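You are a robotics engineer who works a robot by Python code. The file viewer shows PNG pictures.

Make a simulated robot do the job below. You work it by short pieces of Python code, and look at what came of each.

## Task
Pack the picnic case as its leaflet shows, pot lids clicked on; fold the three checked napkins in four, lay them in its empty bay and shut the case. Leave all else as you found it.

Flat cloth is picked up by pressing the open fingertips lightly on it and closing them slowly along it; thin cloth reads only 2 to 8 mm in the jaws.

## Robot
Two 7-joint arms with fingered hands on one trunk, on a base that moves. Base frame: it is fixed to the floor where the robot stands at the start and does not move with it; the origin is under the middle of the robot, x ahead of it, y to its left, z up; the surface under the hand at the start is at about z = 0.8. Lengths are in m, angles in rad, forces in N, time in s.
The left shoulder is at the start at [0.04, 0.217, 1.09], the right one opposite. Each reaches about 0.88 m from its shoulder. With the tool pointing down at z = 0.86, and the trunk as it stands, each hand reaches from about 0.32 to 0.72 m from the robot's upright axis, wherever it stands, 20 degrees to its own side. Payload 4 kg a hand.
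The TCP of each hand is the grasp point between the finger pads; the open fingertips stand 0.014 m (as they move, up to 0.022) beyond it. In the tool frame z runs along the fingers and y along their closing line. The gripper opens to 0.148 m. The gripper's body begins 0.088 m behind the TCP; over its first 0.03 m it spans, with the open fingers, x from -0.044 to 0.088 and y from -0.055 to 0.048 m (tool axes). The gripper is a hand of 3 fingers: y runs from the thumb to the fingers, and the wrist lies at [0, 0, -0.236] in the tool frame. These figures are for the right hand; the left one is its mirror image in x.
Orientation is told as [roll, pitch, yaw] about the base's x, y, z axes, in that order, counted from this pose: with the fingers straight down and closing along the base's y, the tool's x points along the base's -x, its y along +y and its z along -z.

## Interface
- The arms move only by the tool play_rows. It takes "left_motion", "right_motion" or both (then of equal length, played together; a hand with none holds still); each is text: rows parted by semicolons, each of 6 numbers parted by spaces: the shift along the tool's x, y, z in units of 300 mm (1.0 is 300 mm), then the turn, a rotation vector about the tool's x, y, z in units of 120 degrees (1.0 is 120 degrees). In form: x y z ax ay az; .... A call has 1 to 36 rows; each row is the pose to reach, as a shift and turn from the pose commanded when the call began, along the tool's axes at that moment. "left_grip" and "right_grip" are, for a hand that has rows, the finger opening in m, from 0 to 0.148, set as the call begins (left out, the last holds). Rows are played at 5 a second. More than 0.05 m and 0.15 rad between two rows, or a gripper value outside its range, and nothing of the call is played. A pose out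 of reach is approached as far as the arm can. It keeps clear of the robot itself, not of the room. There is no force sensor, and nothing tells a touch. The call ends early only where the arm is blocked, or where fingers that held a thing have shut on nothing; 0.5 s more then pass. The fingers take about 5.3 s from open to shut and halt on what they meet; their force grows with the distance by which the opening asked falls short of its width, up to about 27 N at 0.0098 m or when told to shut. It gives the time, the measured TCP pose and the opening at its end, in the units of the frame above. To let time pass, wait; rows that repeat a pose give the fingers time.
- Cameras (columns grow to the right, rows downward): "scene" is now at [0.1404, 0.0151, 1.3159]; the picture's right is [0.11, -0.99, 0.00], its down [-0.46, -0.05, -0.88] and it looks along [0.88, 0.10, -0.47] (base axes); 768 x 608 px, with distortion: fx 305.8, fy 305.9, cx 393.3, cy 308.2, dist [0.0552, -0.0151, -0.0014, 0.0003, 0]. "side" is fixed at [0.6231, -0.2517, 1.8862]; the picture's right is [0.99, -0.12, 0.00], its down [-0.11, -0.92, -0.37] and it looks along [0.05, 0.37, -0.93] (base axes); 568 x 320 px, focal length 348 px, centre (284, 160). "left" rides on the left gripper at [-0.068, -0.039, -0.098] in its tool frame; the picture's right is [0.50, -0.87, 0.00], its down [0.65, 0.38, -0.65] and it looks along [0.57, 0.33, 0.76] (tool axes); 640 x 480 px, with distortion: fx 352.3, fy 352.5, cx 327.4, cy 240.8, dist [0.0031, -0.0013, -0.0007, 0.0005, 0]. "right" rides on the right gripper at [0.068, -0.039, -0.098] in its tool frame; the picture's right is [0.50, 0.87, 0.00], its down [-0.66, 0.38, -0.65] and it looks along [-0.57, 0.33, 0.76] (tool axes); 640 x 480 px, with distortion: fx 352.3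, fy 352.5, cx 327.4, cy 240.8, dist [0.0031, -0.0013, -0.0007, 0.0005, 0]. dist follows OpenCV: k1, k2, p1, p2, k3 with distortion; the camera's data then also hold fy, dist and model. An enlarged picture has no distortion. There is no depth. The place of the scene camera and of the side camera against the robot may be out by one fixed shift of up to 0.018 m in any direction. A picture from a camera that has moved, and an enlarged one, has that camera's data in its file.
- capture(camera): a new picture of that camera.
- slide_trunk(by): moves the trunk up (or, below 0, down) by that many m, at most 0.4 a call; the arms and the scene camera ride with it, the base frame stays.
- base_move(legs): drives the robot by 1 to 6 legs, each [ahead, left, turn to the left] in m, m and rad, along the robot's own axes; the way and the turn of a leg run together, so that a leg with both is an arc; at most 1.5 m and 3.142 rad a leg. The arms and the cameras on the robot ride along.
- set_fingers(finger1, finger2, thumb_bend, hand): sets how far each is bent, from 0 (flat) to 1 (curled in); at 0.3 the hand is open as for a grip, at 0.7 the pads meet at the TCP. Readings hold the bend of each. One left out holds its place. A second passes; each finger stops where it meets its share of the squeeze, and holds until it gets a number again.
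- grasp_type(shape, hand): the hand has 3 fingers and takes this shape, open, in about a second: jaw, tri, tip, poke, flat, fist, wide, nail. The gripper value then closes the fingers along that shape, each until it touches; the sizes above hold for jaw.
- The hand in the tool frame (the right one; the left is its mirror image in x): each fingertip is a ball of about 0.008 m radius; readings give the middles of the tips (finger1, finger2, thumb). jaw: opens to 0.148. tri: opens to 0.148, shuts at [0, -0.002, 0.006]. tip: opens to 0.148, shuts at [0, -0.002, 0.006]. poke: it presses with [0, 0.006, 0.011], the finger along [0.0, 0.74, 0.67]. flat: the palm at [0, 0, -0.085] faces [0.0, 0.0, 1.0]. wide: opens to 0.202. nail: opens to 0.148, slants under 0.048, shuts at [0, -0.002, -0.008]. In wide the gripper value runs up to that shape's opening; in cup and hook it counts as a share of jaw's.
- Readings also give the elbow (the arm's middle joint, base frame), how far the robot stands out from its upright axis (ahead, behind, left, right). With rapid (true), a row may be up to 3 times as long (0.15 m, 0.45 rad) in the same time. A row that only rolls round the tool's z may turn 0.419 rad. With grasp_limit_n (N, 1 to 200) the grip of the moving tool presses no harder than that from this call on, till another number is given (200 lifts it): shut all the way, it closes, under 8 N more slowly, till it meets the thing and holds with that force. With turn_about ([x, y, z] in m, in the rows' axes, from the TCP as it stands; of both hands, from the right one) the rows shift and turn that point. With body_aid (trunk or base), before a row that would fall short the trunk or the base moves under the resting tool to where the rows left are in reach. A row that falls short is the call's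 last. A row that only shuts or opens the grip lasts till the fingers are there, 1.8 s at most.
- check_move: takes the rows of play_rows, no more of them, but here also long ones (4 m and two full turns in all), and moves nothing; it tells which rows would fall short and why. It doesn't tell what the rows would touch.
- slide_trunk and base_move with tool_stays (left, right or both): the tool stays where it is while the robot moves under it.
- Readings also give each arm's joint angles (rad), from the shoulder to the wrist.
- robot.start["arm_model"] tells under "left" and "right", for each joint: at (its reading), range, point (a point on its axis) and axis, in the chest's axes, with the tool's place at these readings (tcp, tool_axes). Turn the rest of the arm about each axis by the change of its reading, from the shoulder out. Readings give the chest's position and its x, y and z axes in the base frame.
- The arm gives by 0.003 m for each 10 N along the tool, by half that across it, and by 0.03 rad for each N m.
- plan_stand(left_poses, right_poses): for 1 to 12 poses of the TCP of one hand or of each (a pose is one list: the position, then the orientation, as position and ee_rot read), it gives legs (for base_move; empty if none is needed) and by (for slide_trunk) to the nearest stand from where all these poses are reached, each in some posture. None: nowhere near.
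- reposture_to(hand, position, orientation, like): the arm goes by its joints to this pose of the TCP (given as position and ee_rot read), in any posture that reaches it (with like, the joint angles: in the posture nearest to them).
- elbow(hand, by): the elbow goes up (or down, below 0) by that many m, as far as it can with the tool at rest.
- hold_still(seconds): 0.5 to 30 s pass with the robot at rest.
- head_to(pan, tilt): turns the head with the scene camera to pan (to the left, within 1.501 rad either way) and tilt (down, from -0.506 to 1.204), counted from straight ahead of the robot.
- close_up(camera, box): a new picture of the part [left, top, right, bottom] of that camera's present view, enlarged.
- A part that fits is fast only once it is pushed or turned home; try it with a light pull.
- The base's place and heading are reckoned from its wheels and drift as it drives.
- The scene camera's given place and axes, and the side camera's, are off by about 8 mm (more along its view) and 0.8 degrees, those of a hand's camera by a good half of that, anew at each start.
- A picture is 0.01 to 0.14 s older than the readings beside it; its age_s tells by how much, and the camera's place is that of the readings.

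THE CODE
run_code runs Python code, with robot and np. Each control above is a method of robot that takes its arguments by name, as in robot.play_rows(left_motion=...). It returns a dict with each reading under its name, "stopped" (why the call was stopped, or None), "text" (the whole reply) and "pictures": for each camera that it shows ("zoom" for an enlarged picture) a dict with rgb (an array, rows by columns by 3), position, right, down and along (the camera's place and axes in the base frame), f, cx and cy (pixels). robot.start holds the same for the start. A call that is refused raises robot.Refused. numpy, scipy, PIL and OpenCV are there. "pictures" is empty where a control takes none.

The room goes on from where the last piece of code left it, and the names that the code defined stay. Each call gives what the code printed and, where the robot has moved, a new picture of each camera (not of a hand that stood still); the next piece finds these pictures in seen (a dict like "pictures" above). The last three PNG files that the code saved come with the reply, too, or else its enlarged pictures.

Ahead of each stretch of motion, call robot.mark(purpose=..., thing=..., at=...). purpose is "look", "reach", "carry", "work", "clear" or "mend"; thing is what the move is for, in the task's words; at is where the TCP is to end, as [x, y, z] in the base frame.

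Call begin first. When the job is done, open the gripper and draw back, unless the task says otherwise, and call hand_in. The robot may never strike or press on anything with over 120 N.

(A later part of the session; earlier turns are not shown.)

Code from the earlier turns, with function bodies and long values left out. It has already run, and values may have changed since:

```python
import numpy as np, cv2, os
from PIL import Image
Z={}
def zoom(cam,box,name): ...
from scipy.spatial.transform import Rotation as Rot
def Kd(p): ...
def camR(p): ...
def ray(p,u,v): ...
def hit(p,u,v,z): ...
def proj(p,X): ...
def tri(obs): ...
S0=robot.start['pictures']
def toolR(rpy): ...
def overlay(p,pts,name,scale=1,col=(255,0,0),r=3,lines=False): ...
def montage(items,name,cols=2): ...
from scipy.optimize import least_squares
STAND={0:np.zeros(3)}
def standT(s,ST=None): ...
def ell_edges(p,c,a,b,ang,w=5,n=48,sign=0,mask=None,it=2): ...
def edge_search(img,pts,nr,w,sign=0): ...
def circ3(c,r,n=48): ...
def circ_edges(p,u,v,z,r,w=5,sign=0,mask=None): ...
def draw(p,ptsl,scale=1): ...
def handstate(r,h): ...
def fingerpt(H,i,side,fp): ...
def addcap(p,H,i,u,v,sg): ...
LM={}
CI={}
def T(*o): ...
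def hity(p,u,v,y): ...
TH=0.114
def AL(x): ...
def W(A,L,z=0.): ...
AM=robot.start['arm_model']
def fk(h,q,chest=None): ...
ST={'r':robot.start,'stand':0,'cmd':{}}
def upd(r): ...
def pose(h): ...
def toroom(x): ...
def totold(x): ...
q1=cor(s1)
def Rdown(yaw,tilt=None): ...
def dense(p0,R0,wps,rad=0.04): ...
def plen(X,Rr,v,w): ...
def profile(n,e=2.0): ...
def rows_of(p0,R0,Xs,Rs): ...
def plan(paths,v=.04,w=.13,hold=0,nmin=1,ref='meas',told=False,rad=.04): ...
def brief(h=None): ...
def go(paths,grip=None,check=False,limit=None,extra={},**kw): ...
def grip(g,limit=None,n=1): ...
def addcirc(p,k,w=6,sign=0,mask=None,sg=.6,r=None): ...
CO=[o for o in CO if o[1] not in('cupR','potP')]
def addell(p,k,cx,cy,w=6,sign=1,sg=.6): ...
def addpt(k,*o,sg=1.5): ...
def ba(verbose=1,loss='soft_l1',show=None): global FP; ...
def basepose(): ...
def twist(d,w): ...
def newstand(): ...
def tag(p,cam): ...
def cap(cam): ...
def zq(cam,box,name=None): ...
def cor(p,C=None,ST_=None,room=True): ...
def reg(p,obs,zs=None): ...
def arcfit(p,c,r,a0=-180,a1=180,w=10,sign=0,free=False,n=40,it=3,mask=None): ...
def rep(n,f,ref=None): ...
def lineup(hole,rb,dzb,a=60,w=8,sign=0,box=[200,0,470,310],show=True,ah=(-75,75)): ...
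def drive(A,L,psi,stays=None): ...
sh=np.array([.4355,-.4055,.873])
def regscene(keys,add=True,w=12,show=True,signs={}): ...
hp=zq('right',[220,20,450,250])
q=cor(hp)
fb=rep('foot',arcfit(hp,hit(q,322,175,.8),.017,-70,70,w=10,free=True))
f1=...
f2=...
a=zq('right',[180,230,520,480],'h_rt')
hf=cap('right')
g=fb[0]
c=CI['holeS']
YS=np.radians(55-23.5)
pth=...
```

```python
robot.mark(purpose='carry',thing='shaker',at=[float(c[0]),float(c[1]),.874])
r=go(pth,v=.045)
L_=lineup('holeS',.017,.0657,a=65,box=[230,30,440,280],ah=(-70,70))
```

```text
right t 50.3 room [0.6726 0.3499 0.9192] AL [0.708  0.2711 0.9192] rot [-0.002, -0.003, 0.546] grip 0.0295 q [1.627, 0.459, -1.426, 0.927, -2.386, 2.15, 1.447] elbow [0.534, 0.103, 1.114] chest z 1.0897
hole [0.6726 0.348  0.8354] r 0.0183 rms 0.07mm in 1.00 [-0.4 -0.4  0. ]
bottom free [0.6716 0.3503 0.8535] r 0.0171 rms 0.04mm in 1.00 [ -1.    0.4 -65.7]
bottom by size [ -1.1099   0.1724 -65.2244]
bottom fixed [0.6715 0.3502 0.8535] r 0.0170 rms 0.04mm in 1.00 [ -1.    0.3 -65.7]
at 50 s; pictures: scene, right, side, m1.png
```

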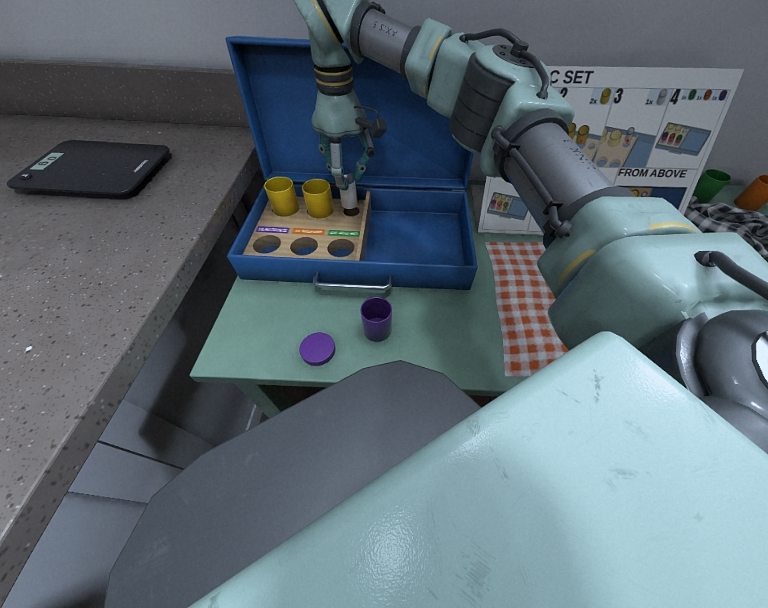

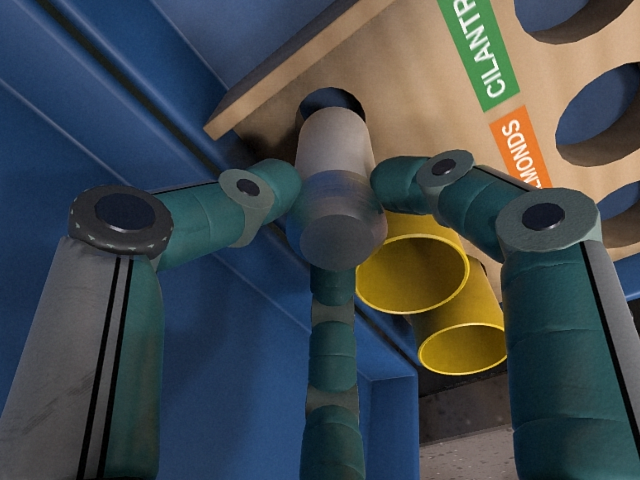

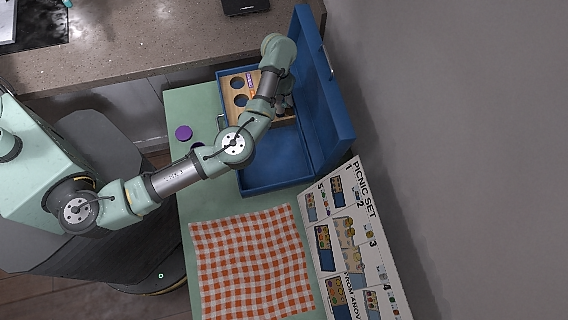

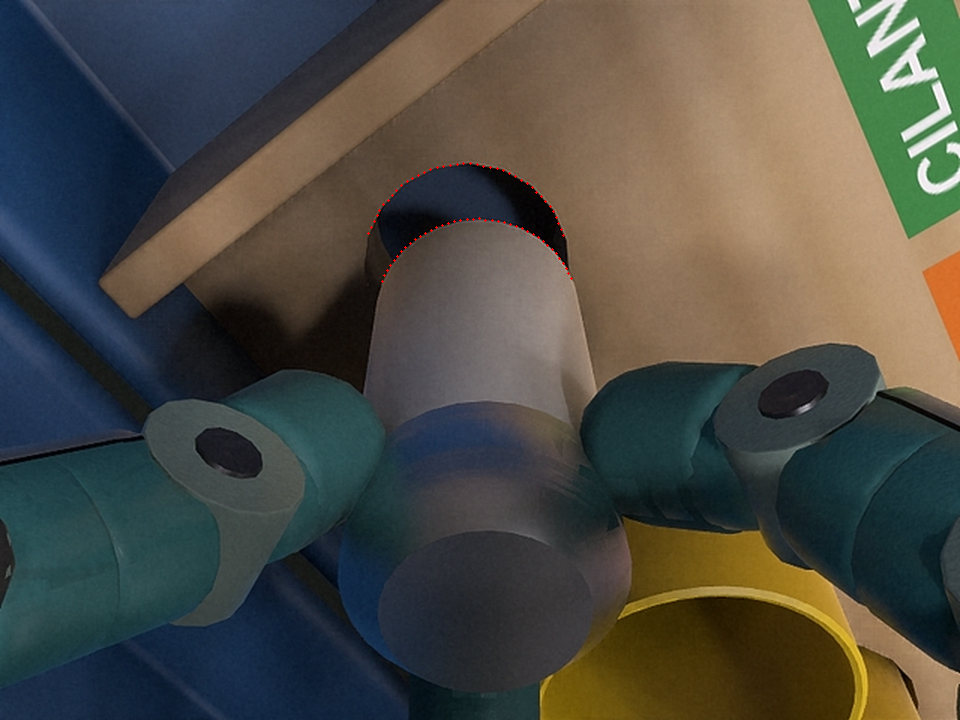

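```python
tx=L_[0][:2]-L_[2][:2]
r=go({'right':[([*tx,.911],Rdown(YS)),([*tx,.8745],None)]},v=.009,rad=.004)
Image.fromarray(cap('right')['rgb']).save('m1.png')
hp=zq('right',[230,30,440,280])
pt=toroom(pose('right')[0]);ft=rep('top',arcfit(hp,pt+[0,0,.009],.012,w=14,free=True),pt)
```

```text
right t 52.6 room [0.6741 0.3464 0.8748] AL [0.7091 0.2675 0.8748] rot [-0.002, -0.003, 0.545] grip 0.0293 q [1.541, 0.478, -1.398, 0.963, -2.389, 2.07, 1.503] elbow [0.537, 0.096, 1.085] chest z 1.0897
top [0.6726 0.3475 0.8838] r 0.0122 rms 0.14mm in 0.95 [-1.5  1.1  9. ]
at 53 s; pictures: scene, right, side, m1.png
```

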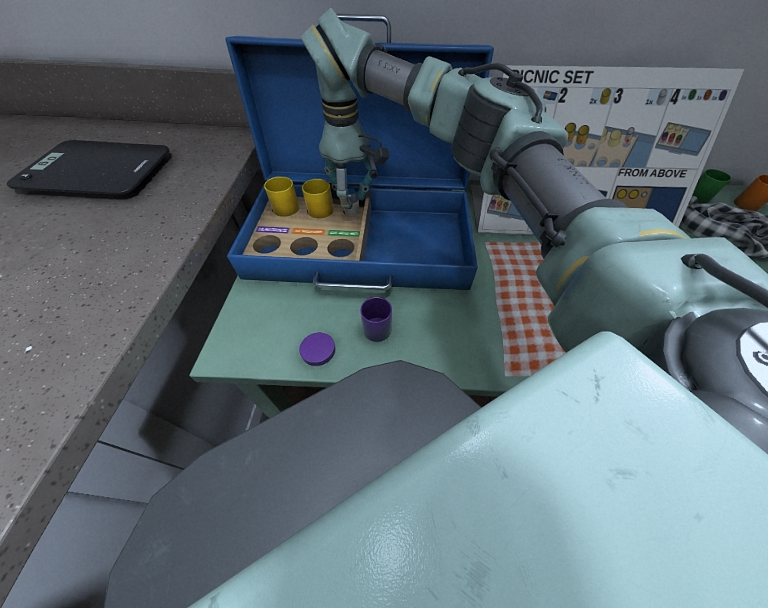

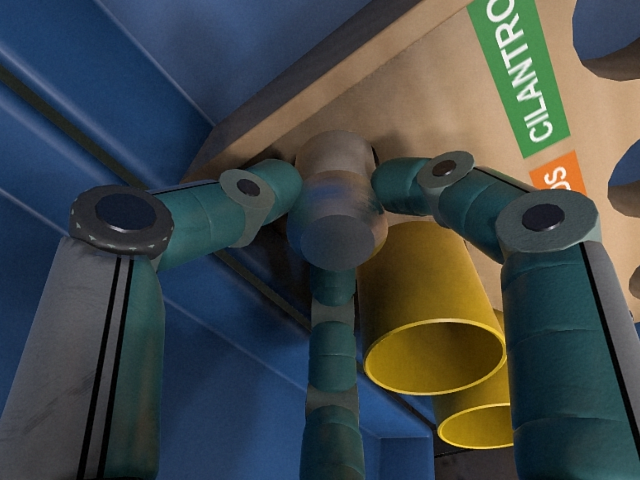

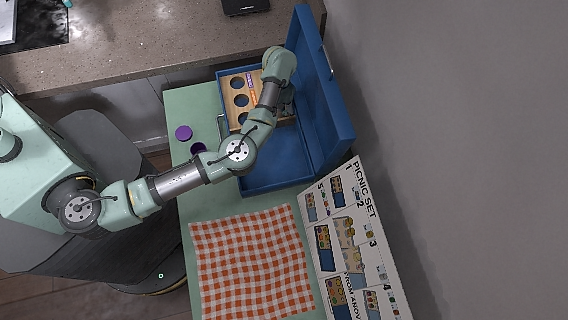

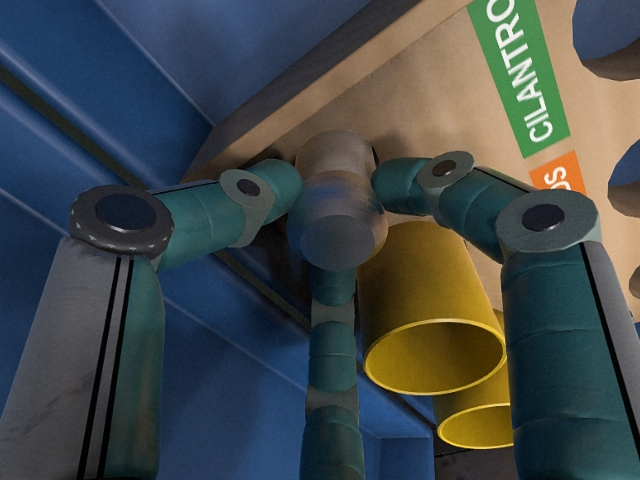

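```python
robot.mark(purpose='clear',thing='shaker',at=[float(tx[0]),float(tx[1]),.94])
r=grip({'right':.041})
c=CI['potP'];p=toroom(pose('right')[0])
pth={'right':[([p[0],p[1],.935],None,.025),([c[0],c[1],.94],Rdown(.6),.03),([c[0],c[1],.90],None)]}
rr=go({'right':pth['right']+[([c[0],c[1],.857],None)]},check=True)
if 'every row' in rr['text']:
    robot.mark(purpose='reach',thing='purple pot',at=[float(c[0]),float(c[1]),.857])
    r=go(pth,grip={'right':.048})
    hp=zq('right',[200,20,470,290])
    f=rep('potP',arcfit(hp,c,.024,w=10,sign=1,free=True),c)
    rep('potP foot',arcfit(hp,np.r_[f[0][:2],.8],.026,-60,60,w=6,free=True),c)
    rep('potP outer',arcfit(hp,f[0],.026,100,260,w=4,free=True),c)
```

```text
right t 53.8 room [0.6741 0.3466 0.8745] AL [0.7092 0.2677 0.8745] rot [-0.002, -0.003, 0.546] grip 0.0403 q [1.541, 0.478, -1.398, 0.96, -2.389, 2.07, 1.501] elbow [0.537, 0.097, 1.085] chest z 1.0897
right tips [[0.0243, 0.0155, 0.0061], [-0.0243, 0.0143, 0.006], [-0.0006, -0.0282, 0.0062]] bend [0.59, 0.59, 0.59]
13 rows: every row is in reach
right fingertips at the last pose, as now bent (base frame): [[0.365, 0.234, 0.852], [0.406, 0.26, 0.851], [0.409, 0.211, 0.851]]
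right t 57.5 room [0.394  0.2357 0.9004] AL [0.4182 0.1893 0.9004] rot [0.004, 0.003, 0.585] grip 0.0475 q [1.407, 0.691, -1.178, 2.316, -2.356, 2.37, 2.417] elbow [0.551, 0.017, 1.054] chest z 1.0903
potP [0.394  0.2342 0.8609] r 0.0249 rms 0.32mm in 0.93 [-0.7  0.4  0. ]
potP foot [0.3943 0.2326 0.8   ] r 0.0256 rms 0.26mm in 0.97 [ -0.3  -1.2 -60.9]
potP outer [0.3944 0.2336 0.8609] r 0.0255 rms 0.18mm in 0.93 [-0.3 -0.2  0. ]
at 58 s; pictures: scene, right, side, 104_zoom.png
```

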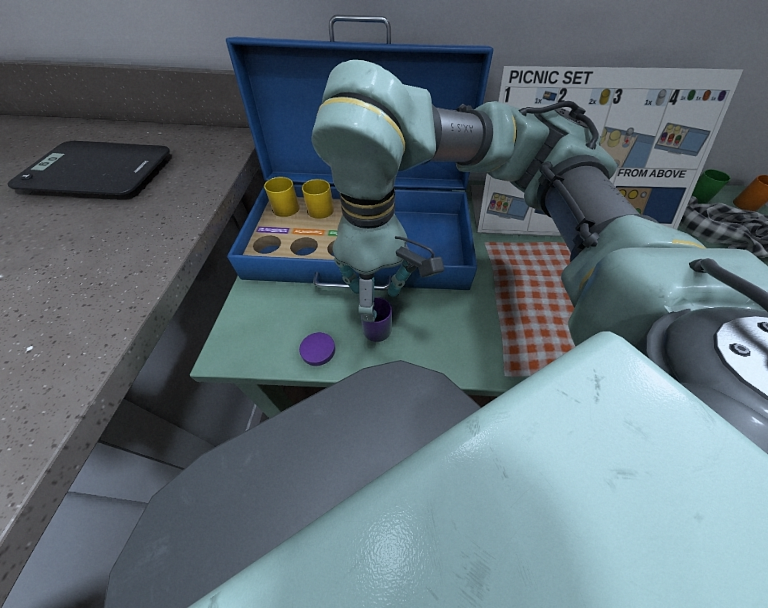

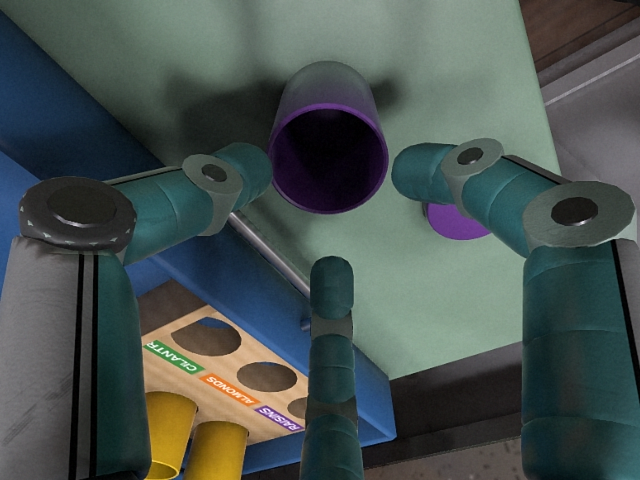

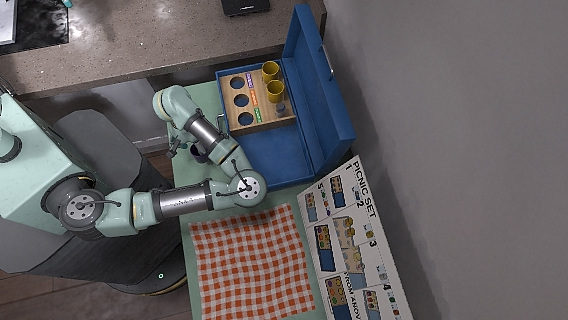

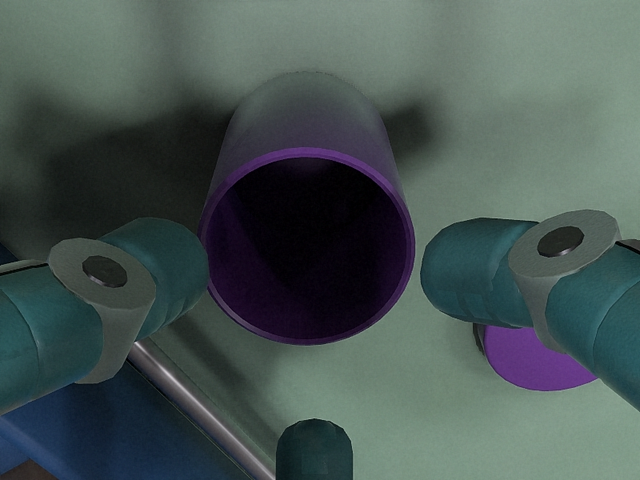

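```python
g=np.array([.3944,.2336])
r=go({'right':[([g[0],g[1],.885],Rdown(.6)),([g[0],g[1],.857],None)]},grip={'right':.064},v=.009)
r=grip({'right':0.04},limit=10,n=2)
c=CI['holeP'];YP=np.radians(35-23.5)
robot.mark(purpose='carry',thing='purple pot',at=[float(c[0]),float(c[1]),.865])
r=go({'right':[([g[0],g[1],.945],None,.025),([c[0],c[1],.945],Rdown(YP),.02),([c[0],c[1],.908],None)]})
L_=lineup('holeP',.026,.057,a=65)
```

```text
right t 59.3 room [0.3943 0.2336 0.8571] AL [0.4183 0.1872 0.8571] rot [0.0, -0.004, 0.593] grip 0.0631 q [1.316, 0.709, -1.236, 2.339, -2.445, 2.302, 2.431] elbow [0.547, 0.008, 1.026] chest z 1.0903
right t 60.7 room [0.3944 0.2335 0.8569] AL [0.4184 0.1871 0.8569] rot [0.0, -0.004, 0.593] grip 0.0496 q [1.316, 0.709, -1.237, 2.339, -2.445, 2.3, 2.431] elbow [0.547, 0.008, 1.026] chest z 1.0903
right tips [[0.0261, 0.0151, 0.0052], [-0.0254, 0.0149, 0.0046], [0.0001, -0.0325, 0.0049]] bend [0.58, 0.58, 0.56]
right t 63.9 room [0.5351 0.4906 0.9075] AL [0.5874 0.4266 0.9075] rot [-0.003, 0.002, 0.197] grip 0.0496 q [1.595, 0.106, -1.386, 0.867, -2.421, 2.147, 2.086] elbow [0.473, 0.215, 1.106] chest z 1.0902
hole [0.535  0.4884 0.8357] r 0.0272 rms 0.11mm in 1.00 [-0.2 -0.3  0. ]
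bottom free [0.5358 0.4895 0.8505] r 0.0263 rms 0.04mm in 1.00 [  0.7  -1.1 -57. ]
bottom by size [ -0.0214  -1.7547 -55.1268]
bottom fixed [0.5355 0.4892 0.8505] r 0.0260 rms 0.08mm in 1.00 [  0.4  -1.4 -57. ]
at 64 s; pictures: scene, right, side, m1.png
```

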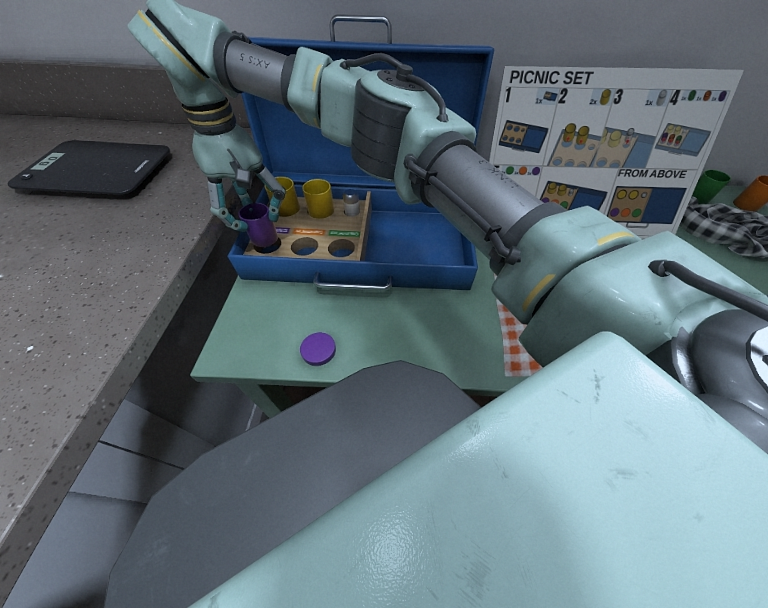

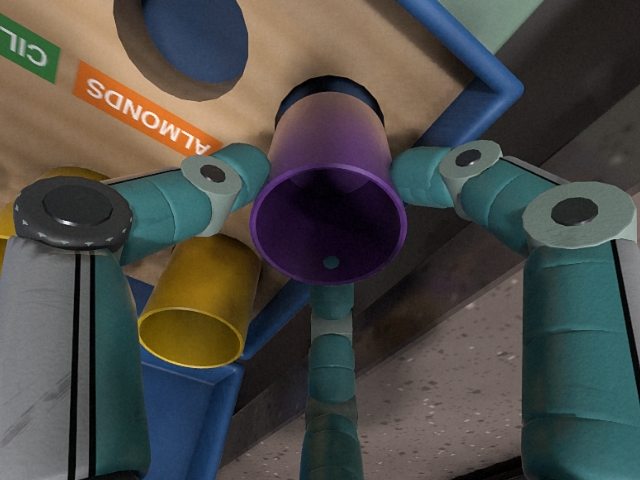

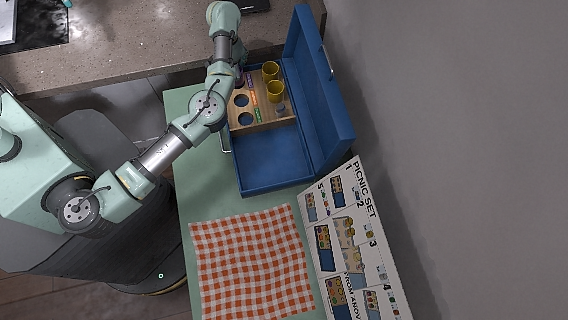

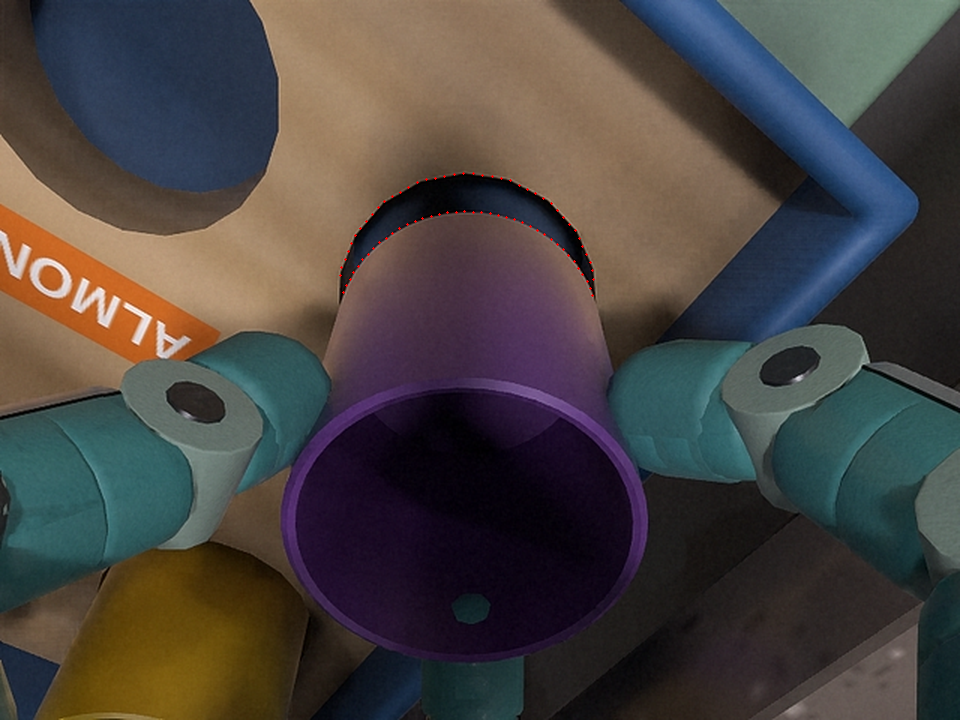

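```python
tx=L_[0][:2]-L_[2][:2]
r=go({'right':[([*tx,.901],Rdown(YP)),([*tx,.8655],None)]},v=.009,rad=.004)
hp=zq('right',[200,20,470,310])
pt=toroom(pose('right')[0]);ft=rep('rim',arcfit(hp,pt+[0,0,.004],.024,w=8,sign=1,free=True),pt)
if abs(ft[1]-.024)<.0007 and not r['stopped']:
    robot.mark(purpose='clear',thing='purple pot',at=[float(tx[0]),float(tx[1]),.94])
    r=grip({'right':.062})
a=zq('side',[280,0,360,60],'wall_sd');b=zq('scene',[0,40,200,140],'wall_sc')
montage([a['rgb'],b['rgb'],np.array(Image.fromarray(S0['scene']['rgb'][230:330,0:200]).resize((800,400)))],'m1.png')
```

```text
right t 66.1 room [0.5349 0.4892 0.8655] AL [0.5871 0.4252 0.8655] rot [-0.003, 0.0, 0.197] grip 0.0496 q [1.513, 0.119, -1.363, 0.901, -2.454, 2.086, 2.131] elbow [0.476, 0.212, 1.076] chest z 1.0905
rim [0.5358 0.4877 0.8695] r 0.0242 rms 0.21mm in 1.00 [ 0.8 -1.6  4. ]
right t 67.8 room [0.5348 0.4892 0.8653] AL [0.587  0.4252 0.8653] rot [-0.002, 0.002, 0.197] grip 0.0623 q [1.492, 0.115, -1.318, 0.901, -2.513, 2.115, 2.11] elbow [0.475, 0.212, 1.072] chest z 1.0924
right tips [[0.034, 0.0196, 0.006], [-0.0327, 0.0193, 0.0066], [0.0001, -0.0391, 0.0059]] bend [0.53, 0.54, 0.53]
at 68 s; pictures: scene, right, side, m1.png
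```

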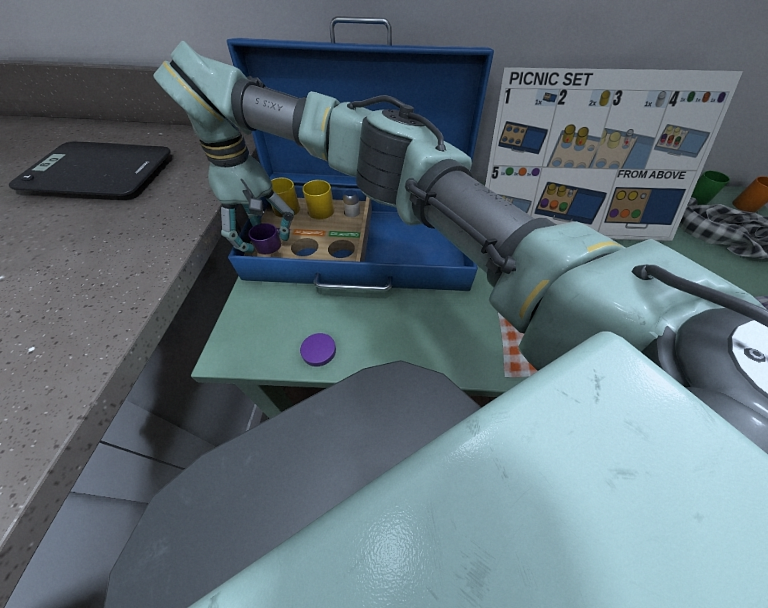

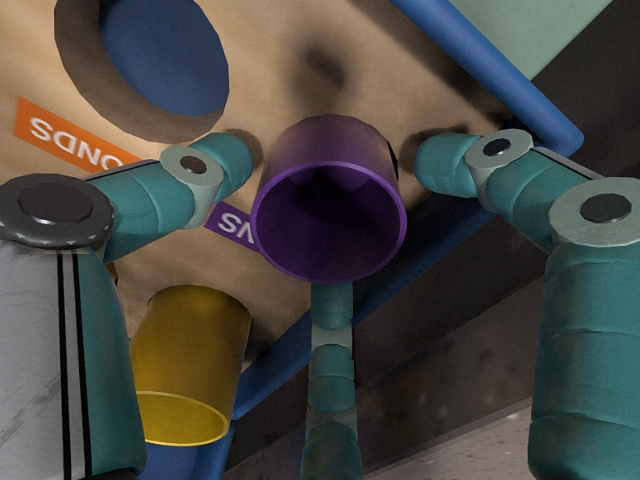

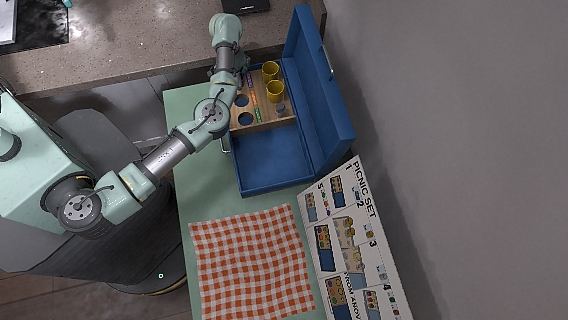

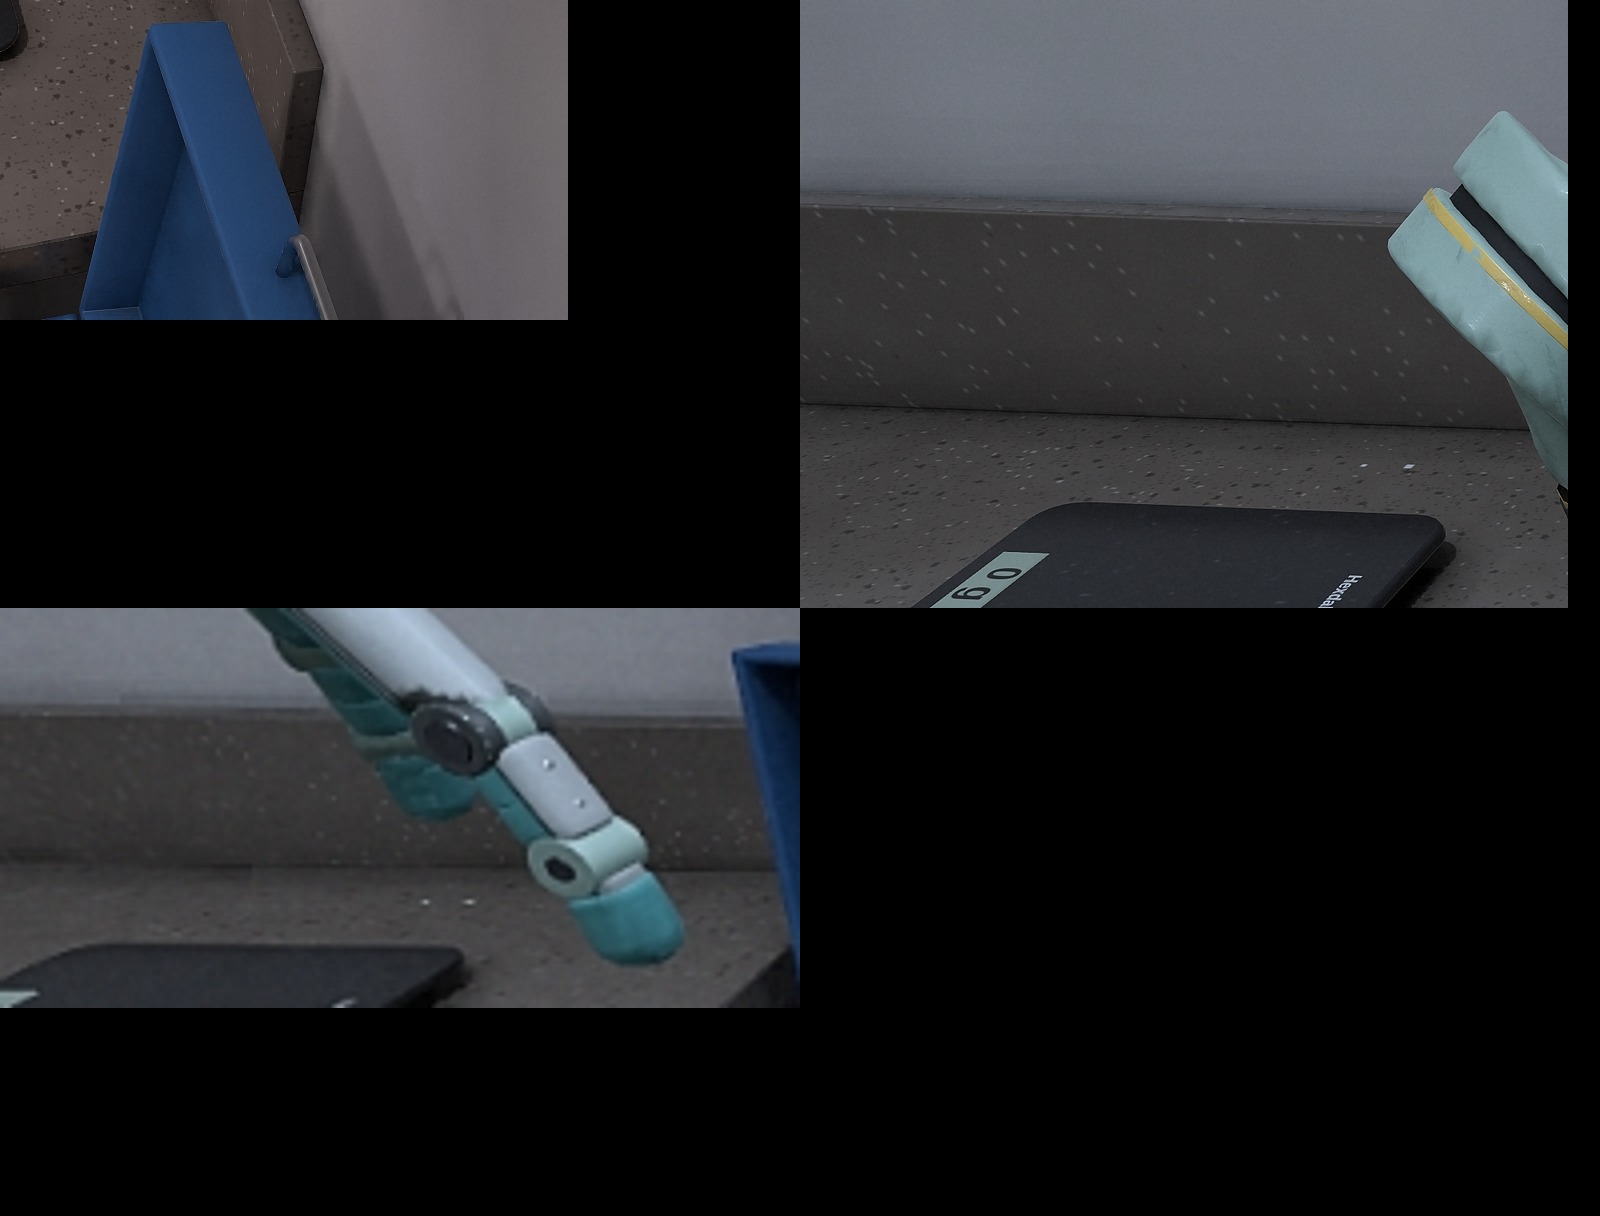

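```python
qa,qb=cor(Z['wall_sd']),cor(Z['wall_sc'])
for z in(.96,.98,1.0,1.02): print(z,AL(hit(qa,323,69,z)),AL(hit(qb,100,197,z)),AL(hit(qb,550,211,z)))
print('wood back',[AL(hit(q1,u,v,.76)) for u,v in((440,152),(578,97))])
def basechest(A,L,psi,z=1.09):
    C=Rot.from_euler('z',TH+psi).as_matrix();return W(A,L,z)+C@[.003,.001,0],C
def ik(h,X,R,chest,q0,lam=.02):
    lo,hi=np.array(AM[h]['range']).T;q0=np.clip(q0,lo+1e-3,hi-1e-3)
    def f(q):
        t,Tr,_=fk(h,q,chest);return np.r_[(t-X)*10,Rot.from_matrix(Tr@R.T).as_rotvec()*2,lam*(q-q0)]
    s=least_squares(f,q0,bounds=(lo,hi));t,Tr,pts=fk(h,s.x,chest);return s.x,np.linalg.norm(t-X),pts
q0=np.array([1.6,1.6,-1.4,.9,-2.3,2.1,1.5])
for A,L,psi in((.05,-.38,1.15),(.06,-.36,1.2)):
  for k in('potGtop','potOtop'):
    for z in(.857,.94):
        q,e,pts=ik('right',np.r_[LM[k][:2],z],Rdown(.5),basechest(A,L,psi),q0);print(A,L,psi,k,z,q.round(2),round(e,4),AL(pts[3]))
```

```text
0.96 [0.9402 0.5441 0.96  ] [1.1047 1.1781 0.96  ] [1.107  0.8629 0.96  ]
0.98 [0.9324 0.5256 0.98  ] [1.0407 1.111  0.98  ] [1.0429 0.8163 0.98  ]
1.0 [0.9246 0.5071 1.    ] [0.9767 1.0439 1.    ] [0.9787 0.7698 1.    ]
1.02 [0.9167 0.4886 1.02  ] [0.9127 0.9768 1.02  ] [0.9146 0.7232 1.02  ]
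wood back [array([ 0.7778, -0.7818,  0.76  ]), array([ 0.7579, -1.505 ,  0.76  ])]
0.05 -0.38 1.15 potGtop 0.857 [ 1.55  1.78 -1.55  0.92 -2.19  1.92  0.86] 0.0 [ 0.578  -0.6223  1.0916]
0.05 -0.38 1.15 potGtop 0.94 [ 1.26  1.75 -1.02  0.87 -2.51  2.25  0.64] 0.0001 [ 0.5825 -0.6127  1.1173]
0.05 -0.38 1.15 potOtop 0.857 [ 1.56  1.87 -1.55  0.72 -2.2   1.92  0.56] 0.0 [ 0.5593 -0.6503  1.0913]
0.05 -0.38 1.15 potOtop 0.94 [ 1.15  1.86 -1.08  0.64 -2.3   2.12  0.41] 0.0001 [ 0.5635 -0.6397  1.1356]
0.06 -0.36 1.2 potGtop 0.857 [ 1.57  1.89 -1.56  0.95 -2.2   1.92  0.82] 0.0 [ 0.5764 -0.613   1.0906]
0.06 -0.36 1.2 potGtop 0.94 [ 1.25  1.89 -1.13  0.9  -2.33  2.16  0.67] 0.0 [ 0.5791 -0.6054  1.1302]
0.06 -0.36 1.2 potOtop 0.857 [ 1.57  1.96 -1.56  0.7  -2.2   1.92  0.5 ] 0.0 [ 0.5619 -0.6323  1.0908]
0.06 -0.36 1.2 potOtop 0.94 [ 1.2   1.95 -1.2   0.62 -2.23  2.09  0.37] 0.0001 [ 0.5663 -0.6212  1.1397]
at 68 s; pictures: none, as the robot has not moved
```

```python
def chest():
    r=ST['r'];Rs,ts=standT(ST['stand']);return toroom(r['chest position']),Rs@np.array(r['chest axes']).T
def armaxes(h,q,ch):
    m=AM[h];R=np.eye(3);ax=[]
    for i in range(7):
        a=np.array(m['axis'][i]);a=a/np.linalg.norm(a);ax.append(ch[1]@R@a);R=R@Rot.from_rotvec(a*(q[i]-m['at'][i])).as_matrix()
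    return np.array(ax)
q=ST['r']['right_joint angles'];t,Tr,pts=fk('right',q,chest());ax=armaxes('right',q,chest());wc=pts[5];print(t,toroom(pose('right')[0]),wc,ax[4:])
a=zq('scene',[130,20,300,200]);b=zq('side',[180,0,270,90])
marks=[wc+k*.02*ax[5] for k in range(-5,6)]+[wc+[0,0,-.02*k] for k in range(8)]
ring=[np.r_[circ3(wc,rr,72)] for rr in(.06,)]
montage([draw(a,[proj(cor(a),marks)]+[proj(cor(a),x) for x in ring]),draw(b,[proj(cor(b),marks)]+[proj(cor(b),x) for x in ring],1.9)],'m1.png')
Z['w1'],Z['w2']=a,b
```

```text
[0.5334 0.4865 0.8682] [0.5348 0.4892 0.8653] [0.533  0.4862 1.1039] [[ 0.1     0.9852  0.1394]
 [-0.5855  0.6379 -0.5003]
 [ 0.0016  0.0013 -1.    ]]
at 68 s; pictures: none, as the robot has not moved
```

View /workdir/runs/start0/m1.png

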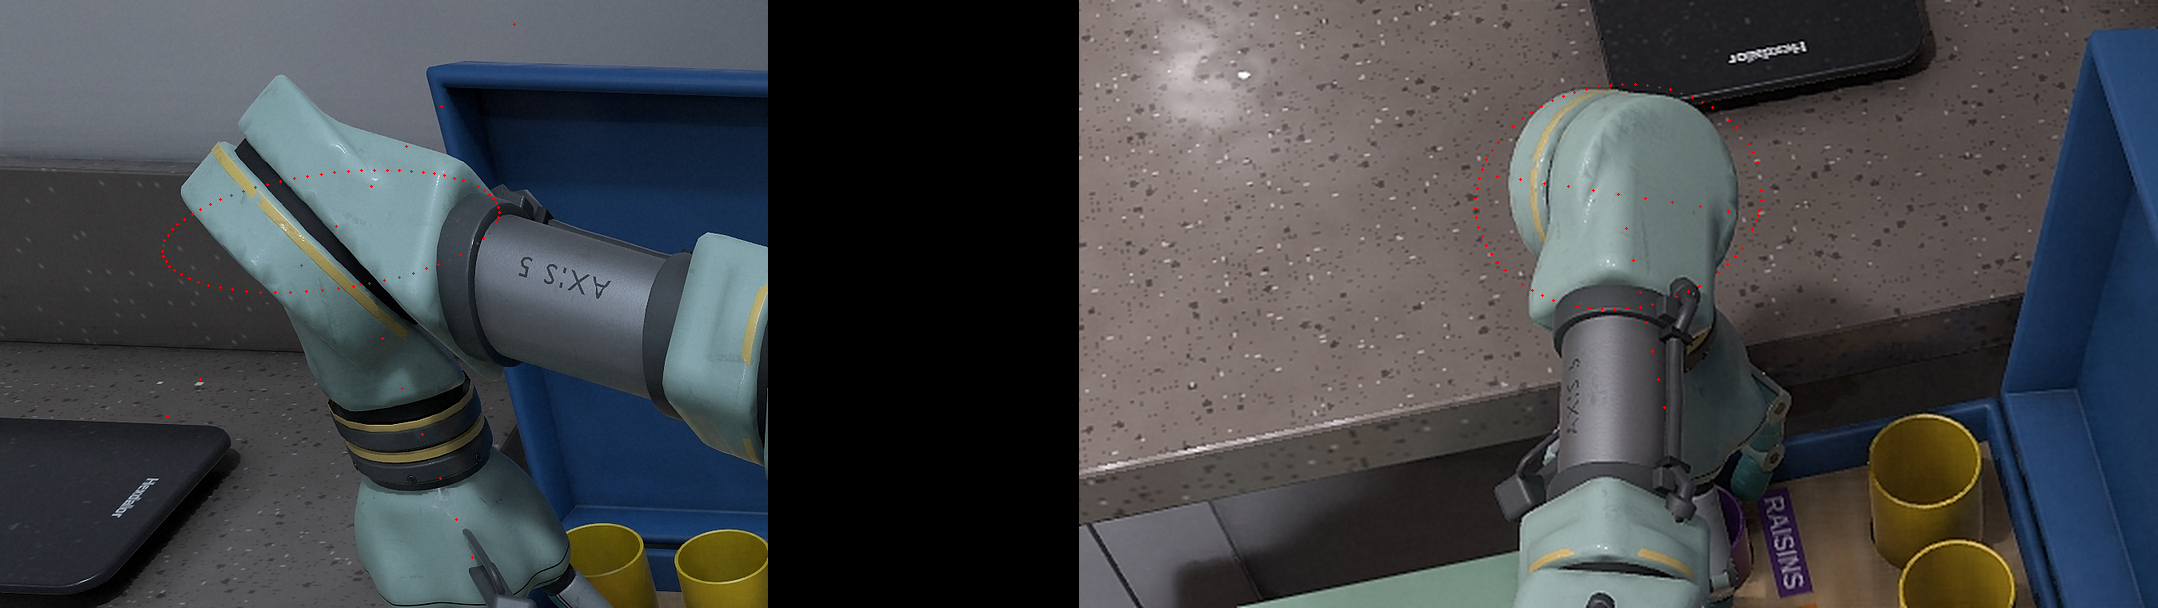

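```python
p=toroom(pose('right')[0])
robot.mark(purpose='reach',thing='green pot',at=[.9127,-.47,.857])
r=go({'right':[([p[0],p[1],.945],None,.03),(W(.57,.05,.97),Rdown(.05),.2),(W(.51,-.35,.97),Rdown(-.1))]},grip={'right':.066},v=.045)
r=drive(.06,-.37,1.15)
```

```text
right t 73.4 room [ 0.5432 -0.2911  0.968 ] AL [ 0.5065 -0.351   0.968 ] rot [0.002, 0.004, -0.113] grip 0.0659 q [1.398, 2.105, -1.14, 1.747, -2.278, 2.313, 1.216] elbow [0.279, -0.366, 1.13] chest z 1.0887
legs [[-0.36356467788035624, -0.34166860337872096, 0.5561214394780021]]
base AL [ 0.0624 -0.383   0.    ] psi 1.132878560521998 [0.1013, -0.3724, 1.24]
left t 76.9 room [-0.1283  0.0933  1.1544] AL [-0.1168  0.1073  1.1544] rot [0.0, 0.002, 1.241] grip 0.1478 q [-0.18, 2.328, 0.52, 1.717, -1.484, 2.054, -1.801] elbow [-0.311, -0.112, 1.343] chest z 1.0887
right t 76.9 room [ 0.7665 -0.4595  0.9677] AL [ 0.7092 -0.5437  0.9677] rot [0.003, 0.003, 0.426] grip 0.0659 q [1.398, 2.107, -1.14, 1.751, -2.276, 2.313, 1.218] elbow [0.576, -0.659, 1.13] chest z 1.0887
at 77 s; pictures: scene, right, left, side
```

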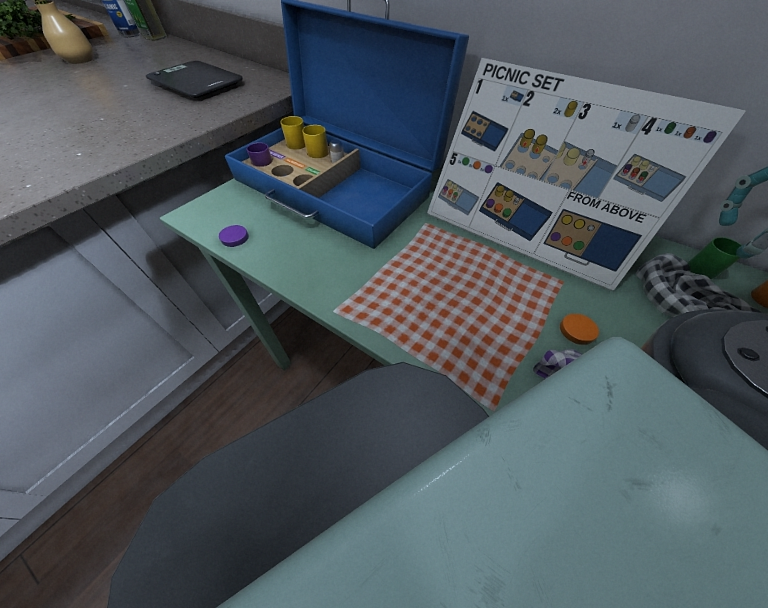

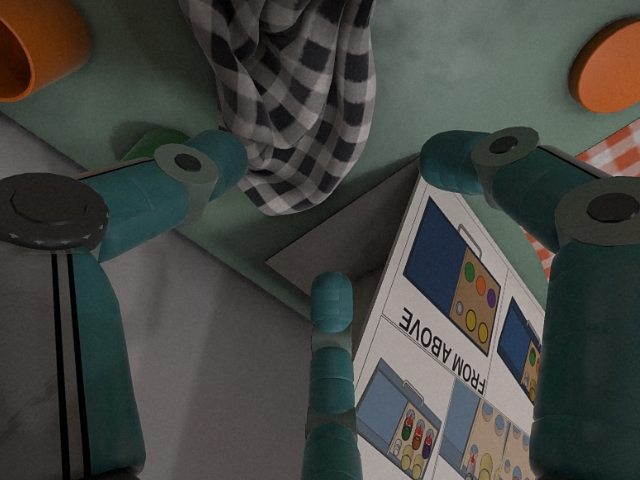

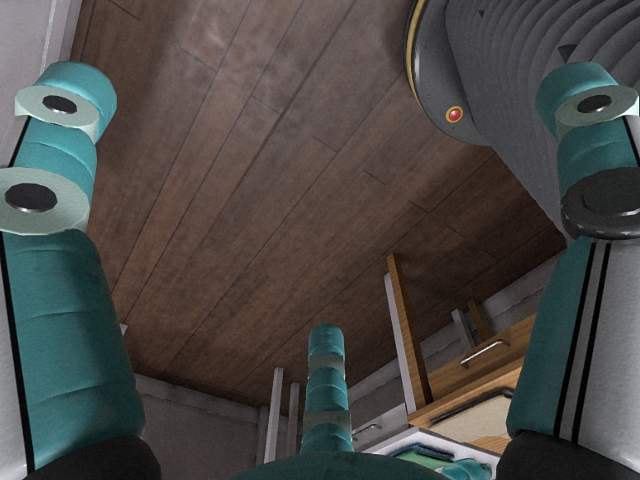

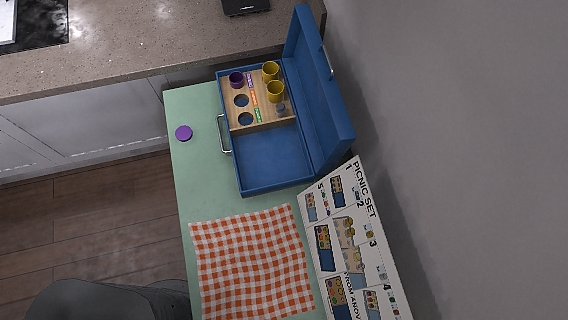

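```python
CI['lidO']=np.array([.606,-.3453,.8108,.0285]);CI['lidG']=np.array([.653,-.5848,.8108,.0285])
a=zq('scene',[200,130,340,260]);b=zq('scene',[540,220,760,360])
montage([draw(a,[proj(cor(a),circ3(CI[k][:3],CI[k][3])) for k in('holeO','holeG','lidP')]),draw(b,[proj(cor(b),circ3(CI['lidO'][:3],.0285)),proj(cor(b),circ3(LM['potGtop'],.026)),proj(cor(b),LM['leafBR'])])],'m1.png')
robot.capture(camera='side');None
```

```text
at 77 s; pictures: m1.png
```

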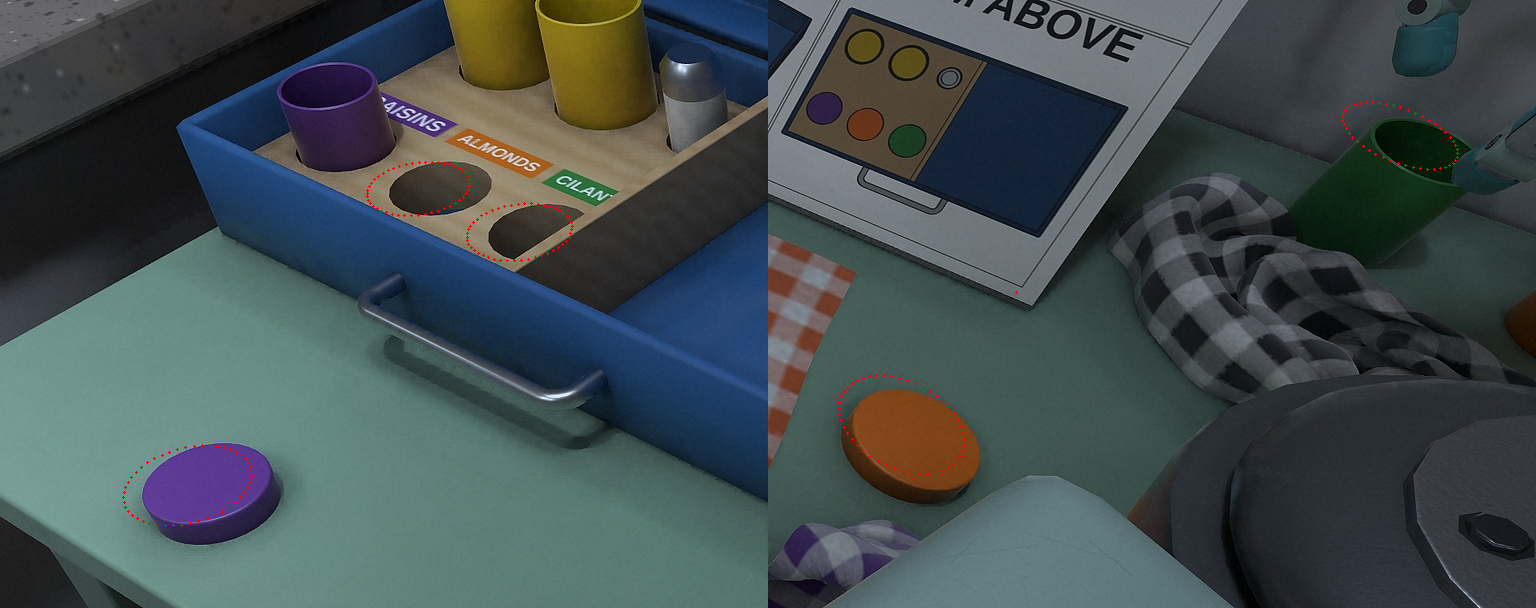

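View /workdir/runs/start0/m1.png

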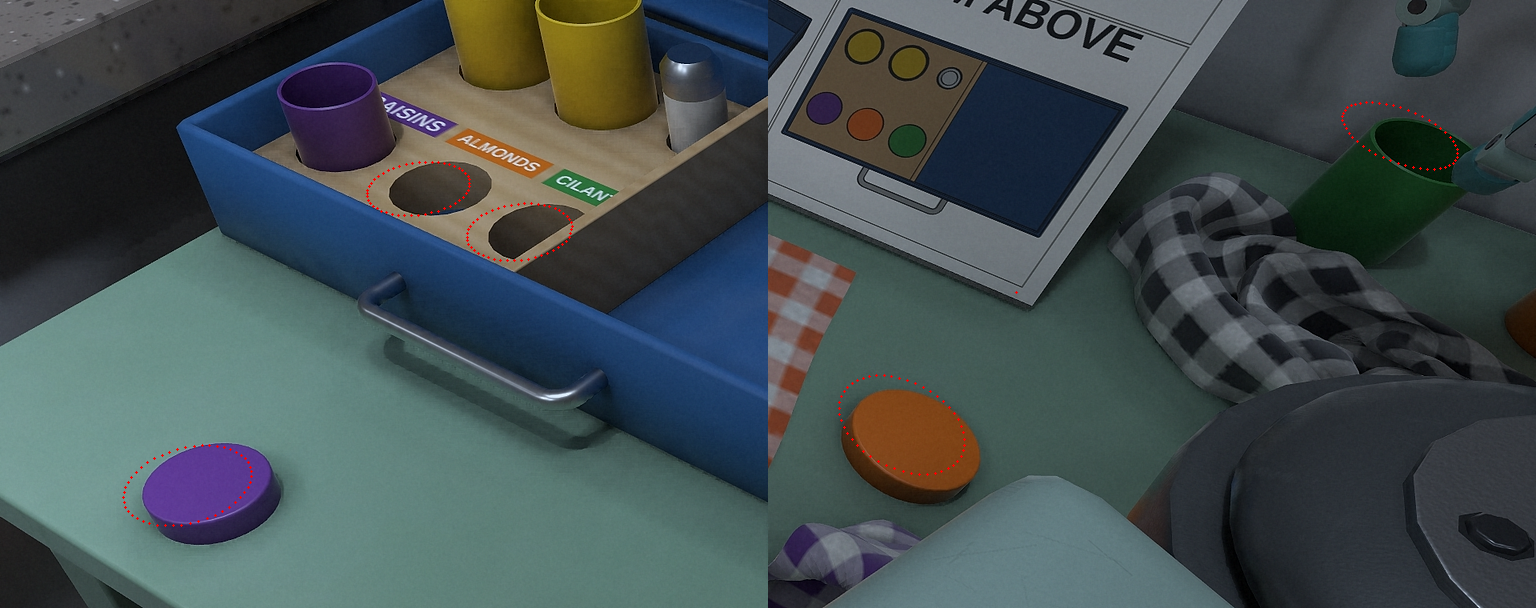

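```python
def reg2(obs):
    s=ST['stand']
    def f(x):
        S_=dict(STAND);S_[s]=x
        return np.r_[np.concatenate([(proj(cor(p,None,S_),CI[k][:3] if k in CI else LM[k])[0]-[u,v])*300/p['f'] for p,k,u,v in obs]),x/[.1,.1,.1]]
    r=least_squares(f,STAND[s],x_scale=.01);STAND[s]=r.x;print('stand',s,r.x,r.fun[:-3].round(2))
reg2([(a,'holeO',440,188),(a,'lidP',207,483),(b,'lidO',916-768,440),(b,'leafBR',1033-768,305)])
print(AL(hit(cor(b),1421-768,152,.861)),AL(LM['potGtop']),'table back',AL(hit(cor(b),1180-768,110,.8)),AL(hit(cor(b),1535-768,230,.8)))
g=hit(cor(b),1421-768,152,.861);g=(g+LM['potGtop'])/2
lean=-np.radians(3)*W(0,1)   # wrist toward the robot
RG=Rdown(.64,lean);print(AL(RG[:,2]))
pth={'right':[([g[0]-.005,g[1],.955],RG,.025),([g[0]-.003,g[1],.905],None)]}
rr=go({'right':pth['right']+[([g[0],g[1],.855],None)]},check=True)
if 'every row' in rr['text']:
    r=go(pth,v=.03)
    hp=zq('right',[200,20,470,290])
    f=rep('potG',arcfit(hp,np.r_[g[:2],.861],.024,w=14,sign=1,free=True),g)
    f2=rep('potG outer',arcfit(hp,f[0],.026,100,260,w=4,free=True),g)
    draw(hp,[f[2],f2[2]]).save('m1.png')
```

```text
stand 3 [ 0.0001 -0.0024  0.022 ] [-0.17 -0.1  -0.27 -0.18  0.   -0.53  0.38  0.49]
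[ 0.8491 -0.5676  0.861 ] [ 0.8527 -0.5706  0.8601] table back [ 0.916  -0.4816  0.8   ] [ 0.9201 -0.6632  0.8   ]
[ 0.0523  0.     -0.9986]
8 rows: every row is in reach
right fingertips at the last pose, as now bent (base frame): [[0.86, -0.49, 0.847], [0.917, -0.449, 0.851], [0.923, -0.519, 0.85]]
right t 79.1 room [ 0.9072 -0.468   0.905 ] AL [ 0.8481 -0.5682  0.905 ] rot [-0.026, -0.047, 0.621] grip 0.0659 q [1.351, 1.89, -1.292, 1.148, -2.203, 1.969, 0.815] elbow [0.6259, -0.598, 1.116] chest z 1.0877
potG [ 0.9127 -0.47    0.861 ] r 0.0240 rms 0.17mm in 0.93 [ 2.6 -1.4  0.5]
potG outer [ 0.9132 -0.4698  0.861 ] r 0.0256 rms 0.21mm in 0.97 [ 3.1 -1.2  0.5]
at 79 s; pictures: scene, right, side, m1.png
```

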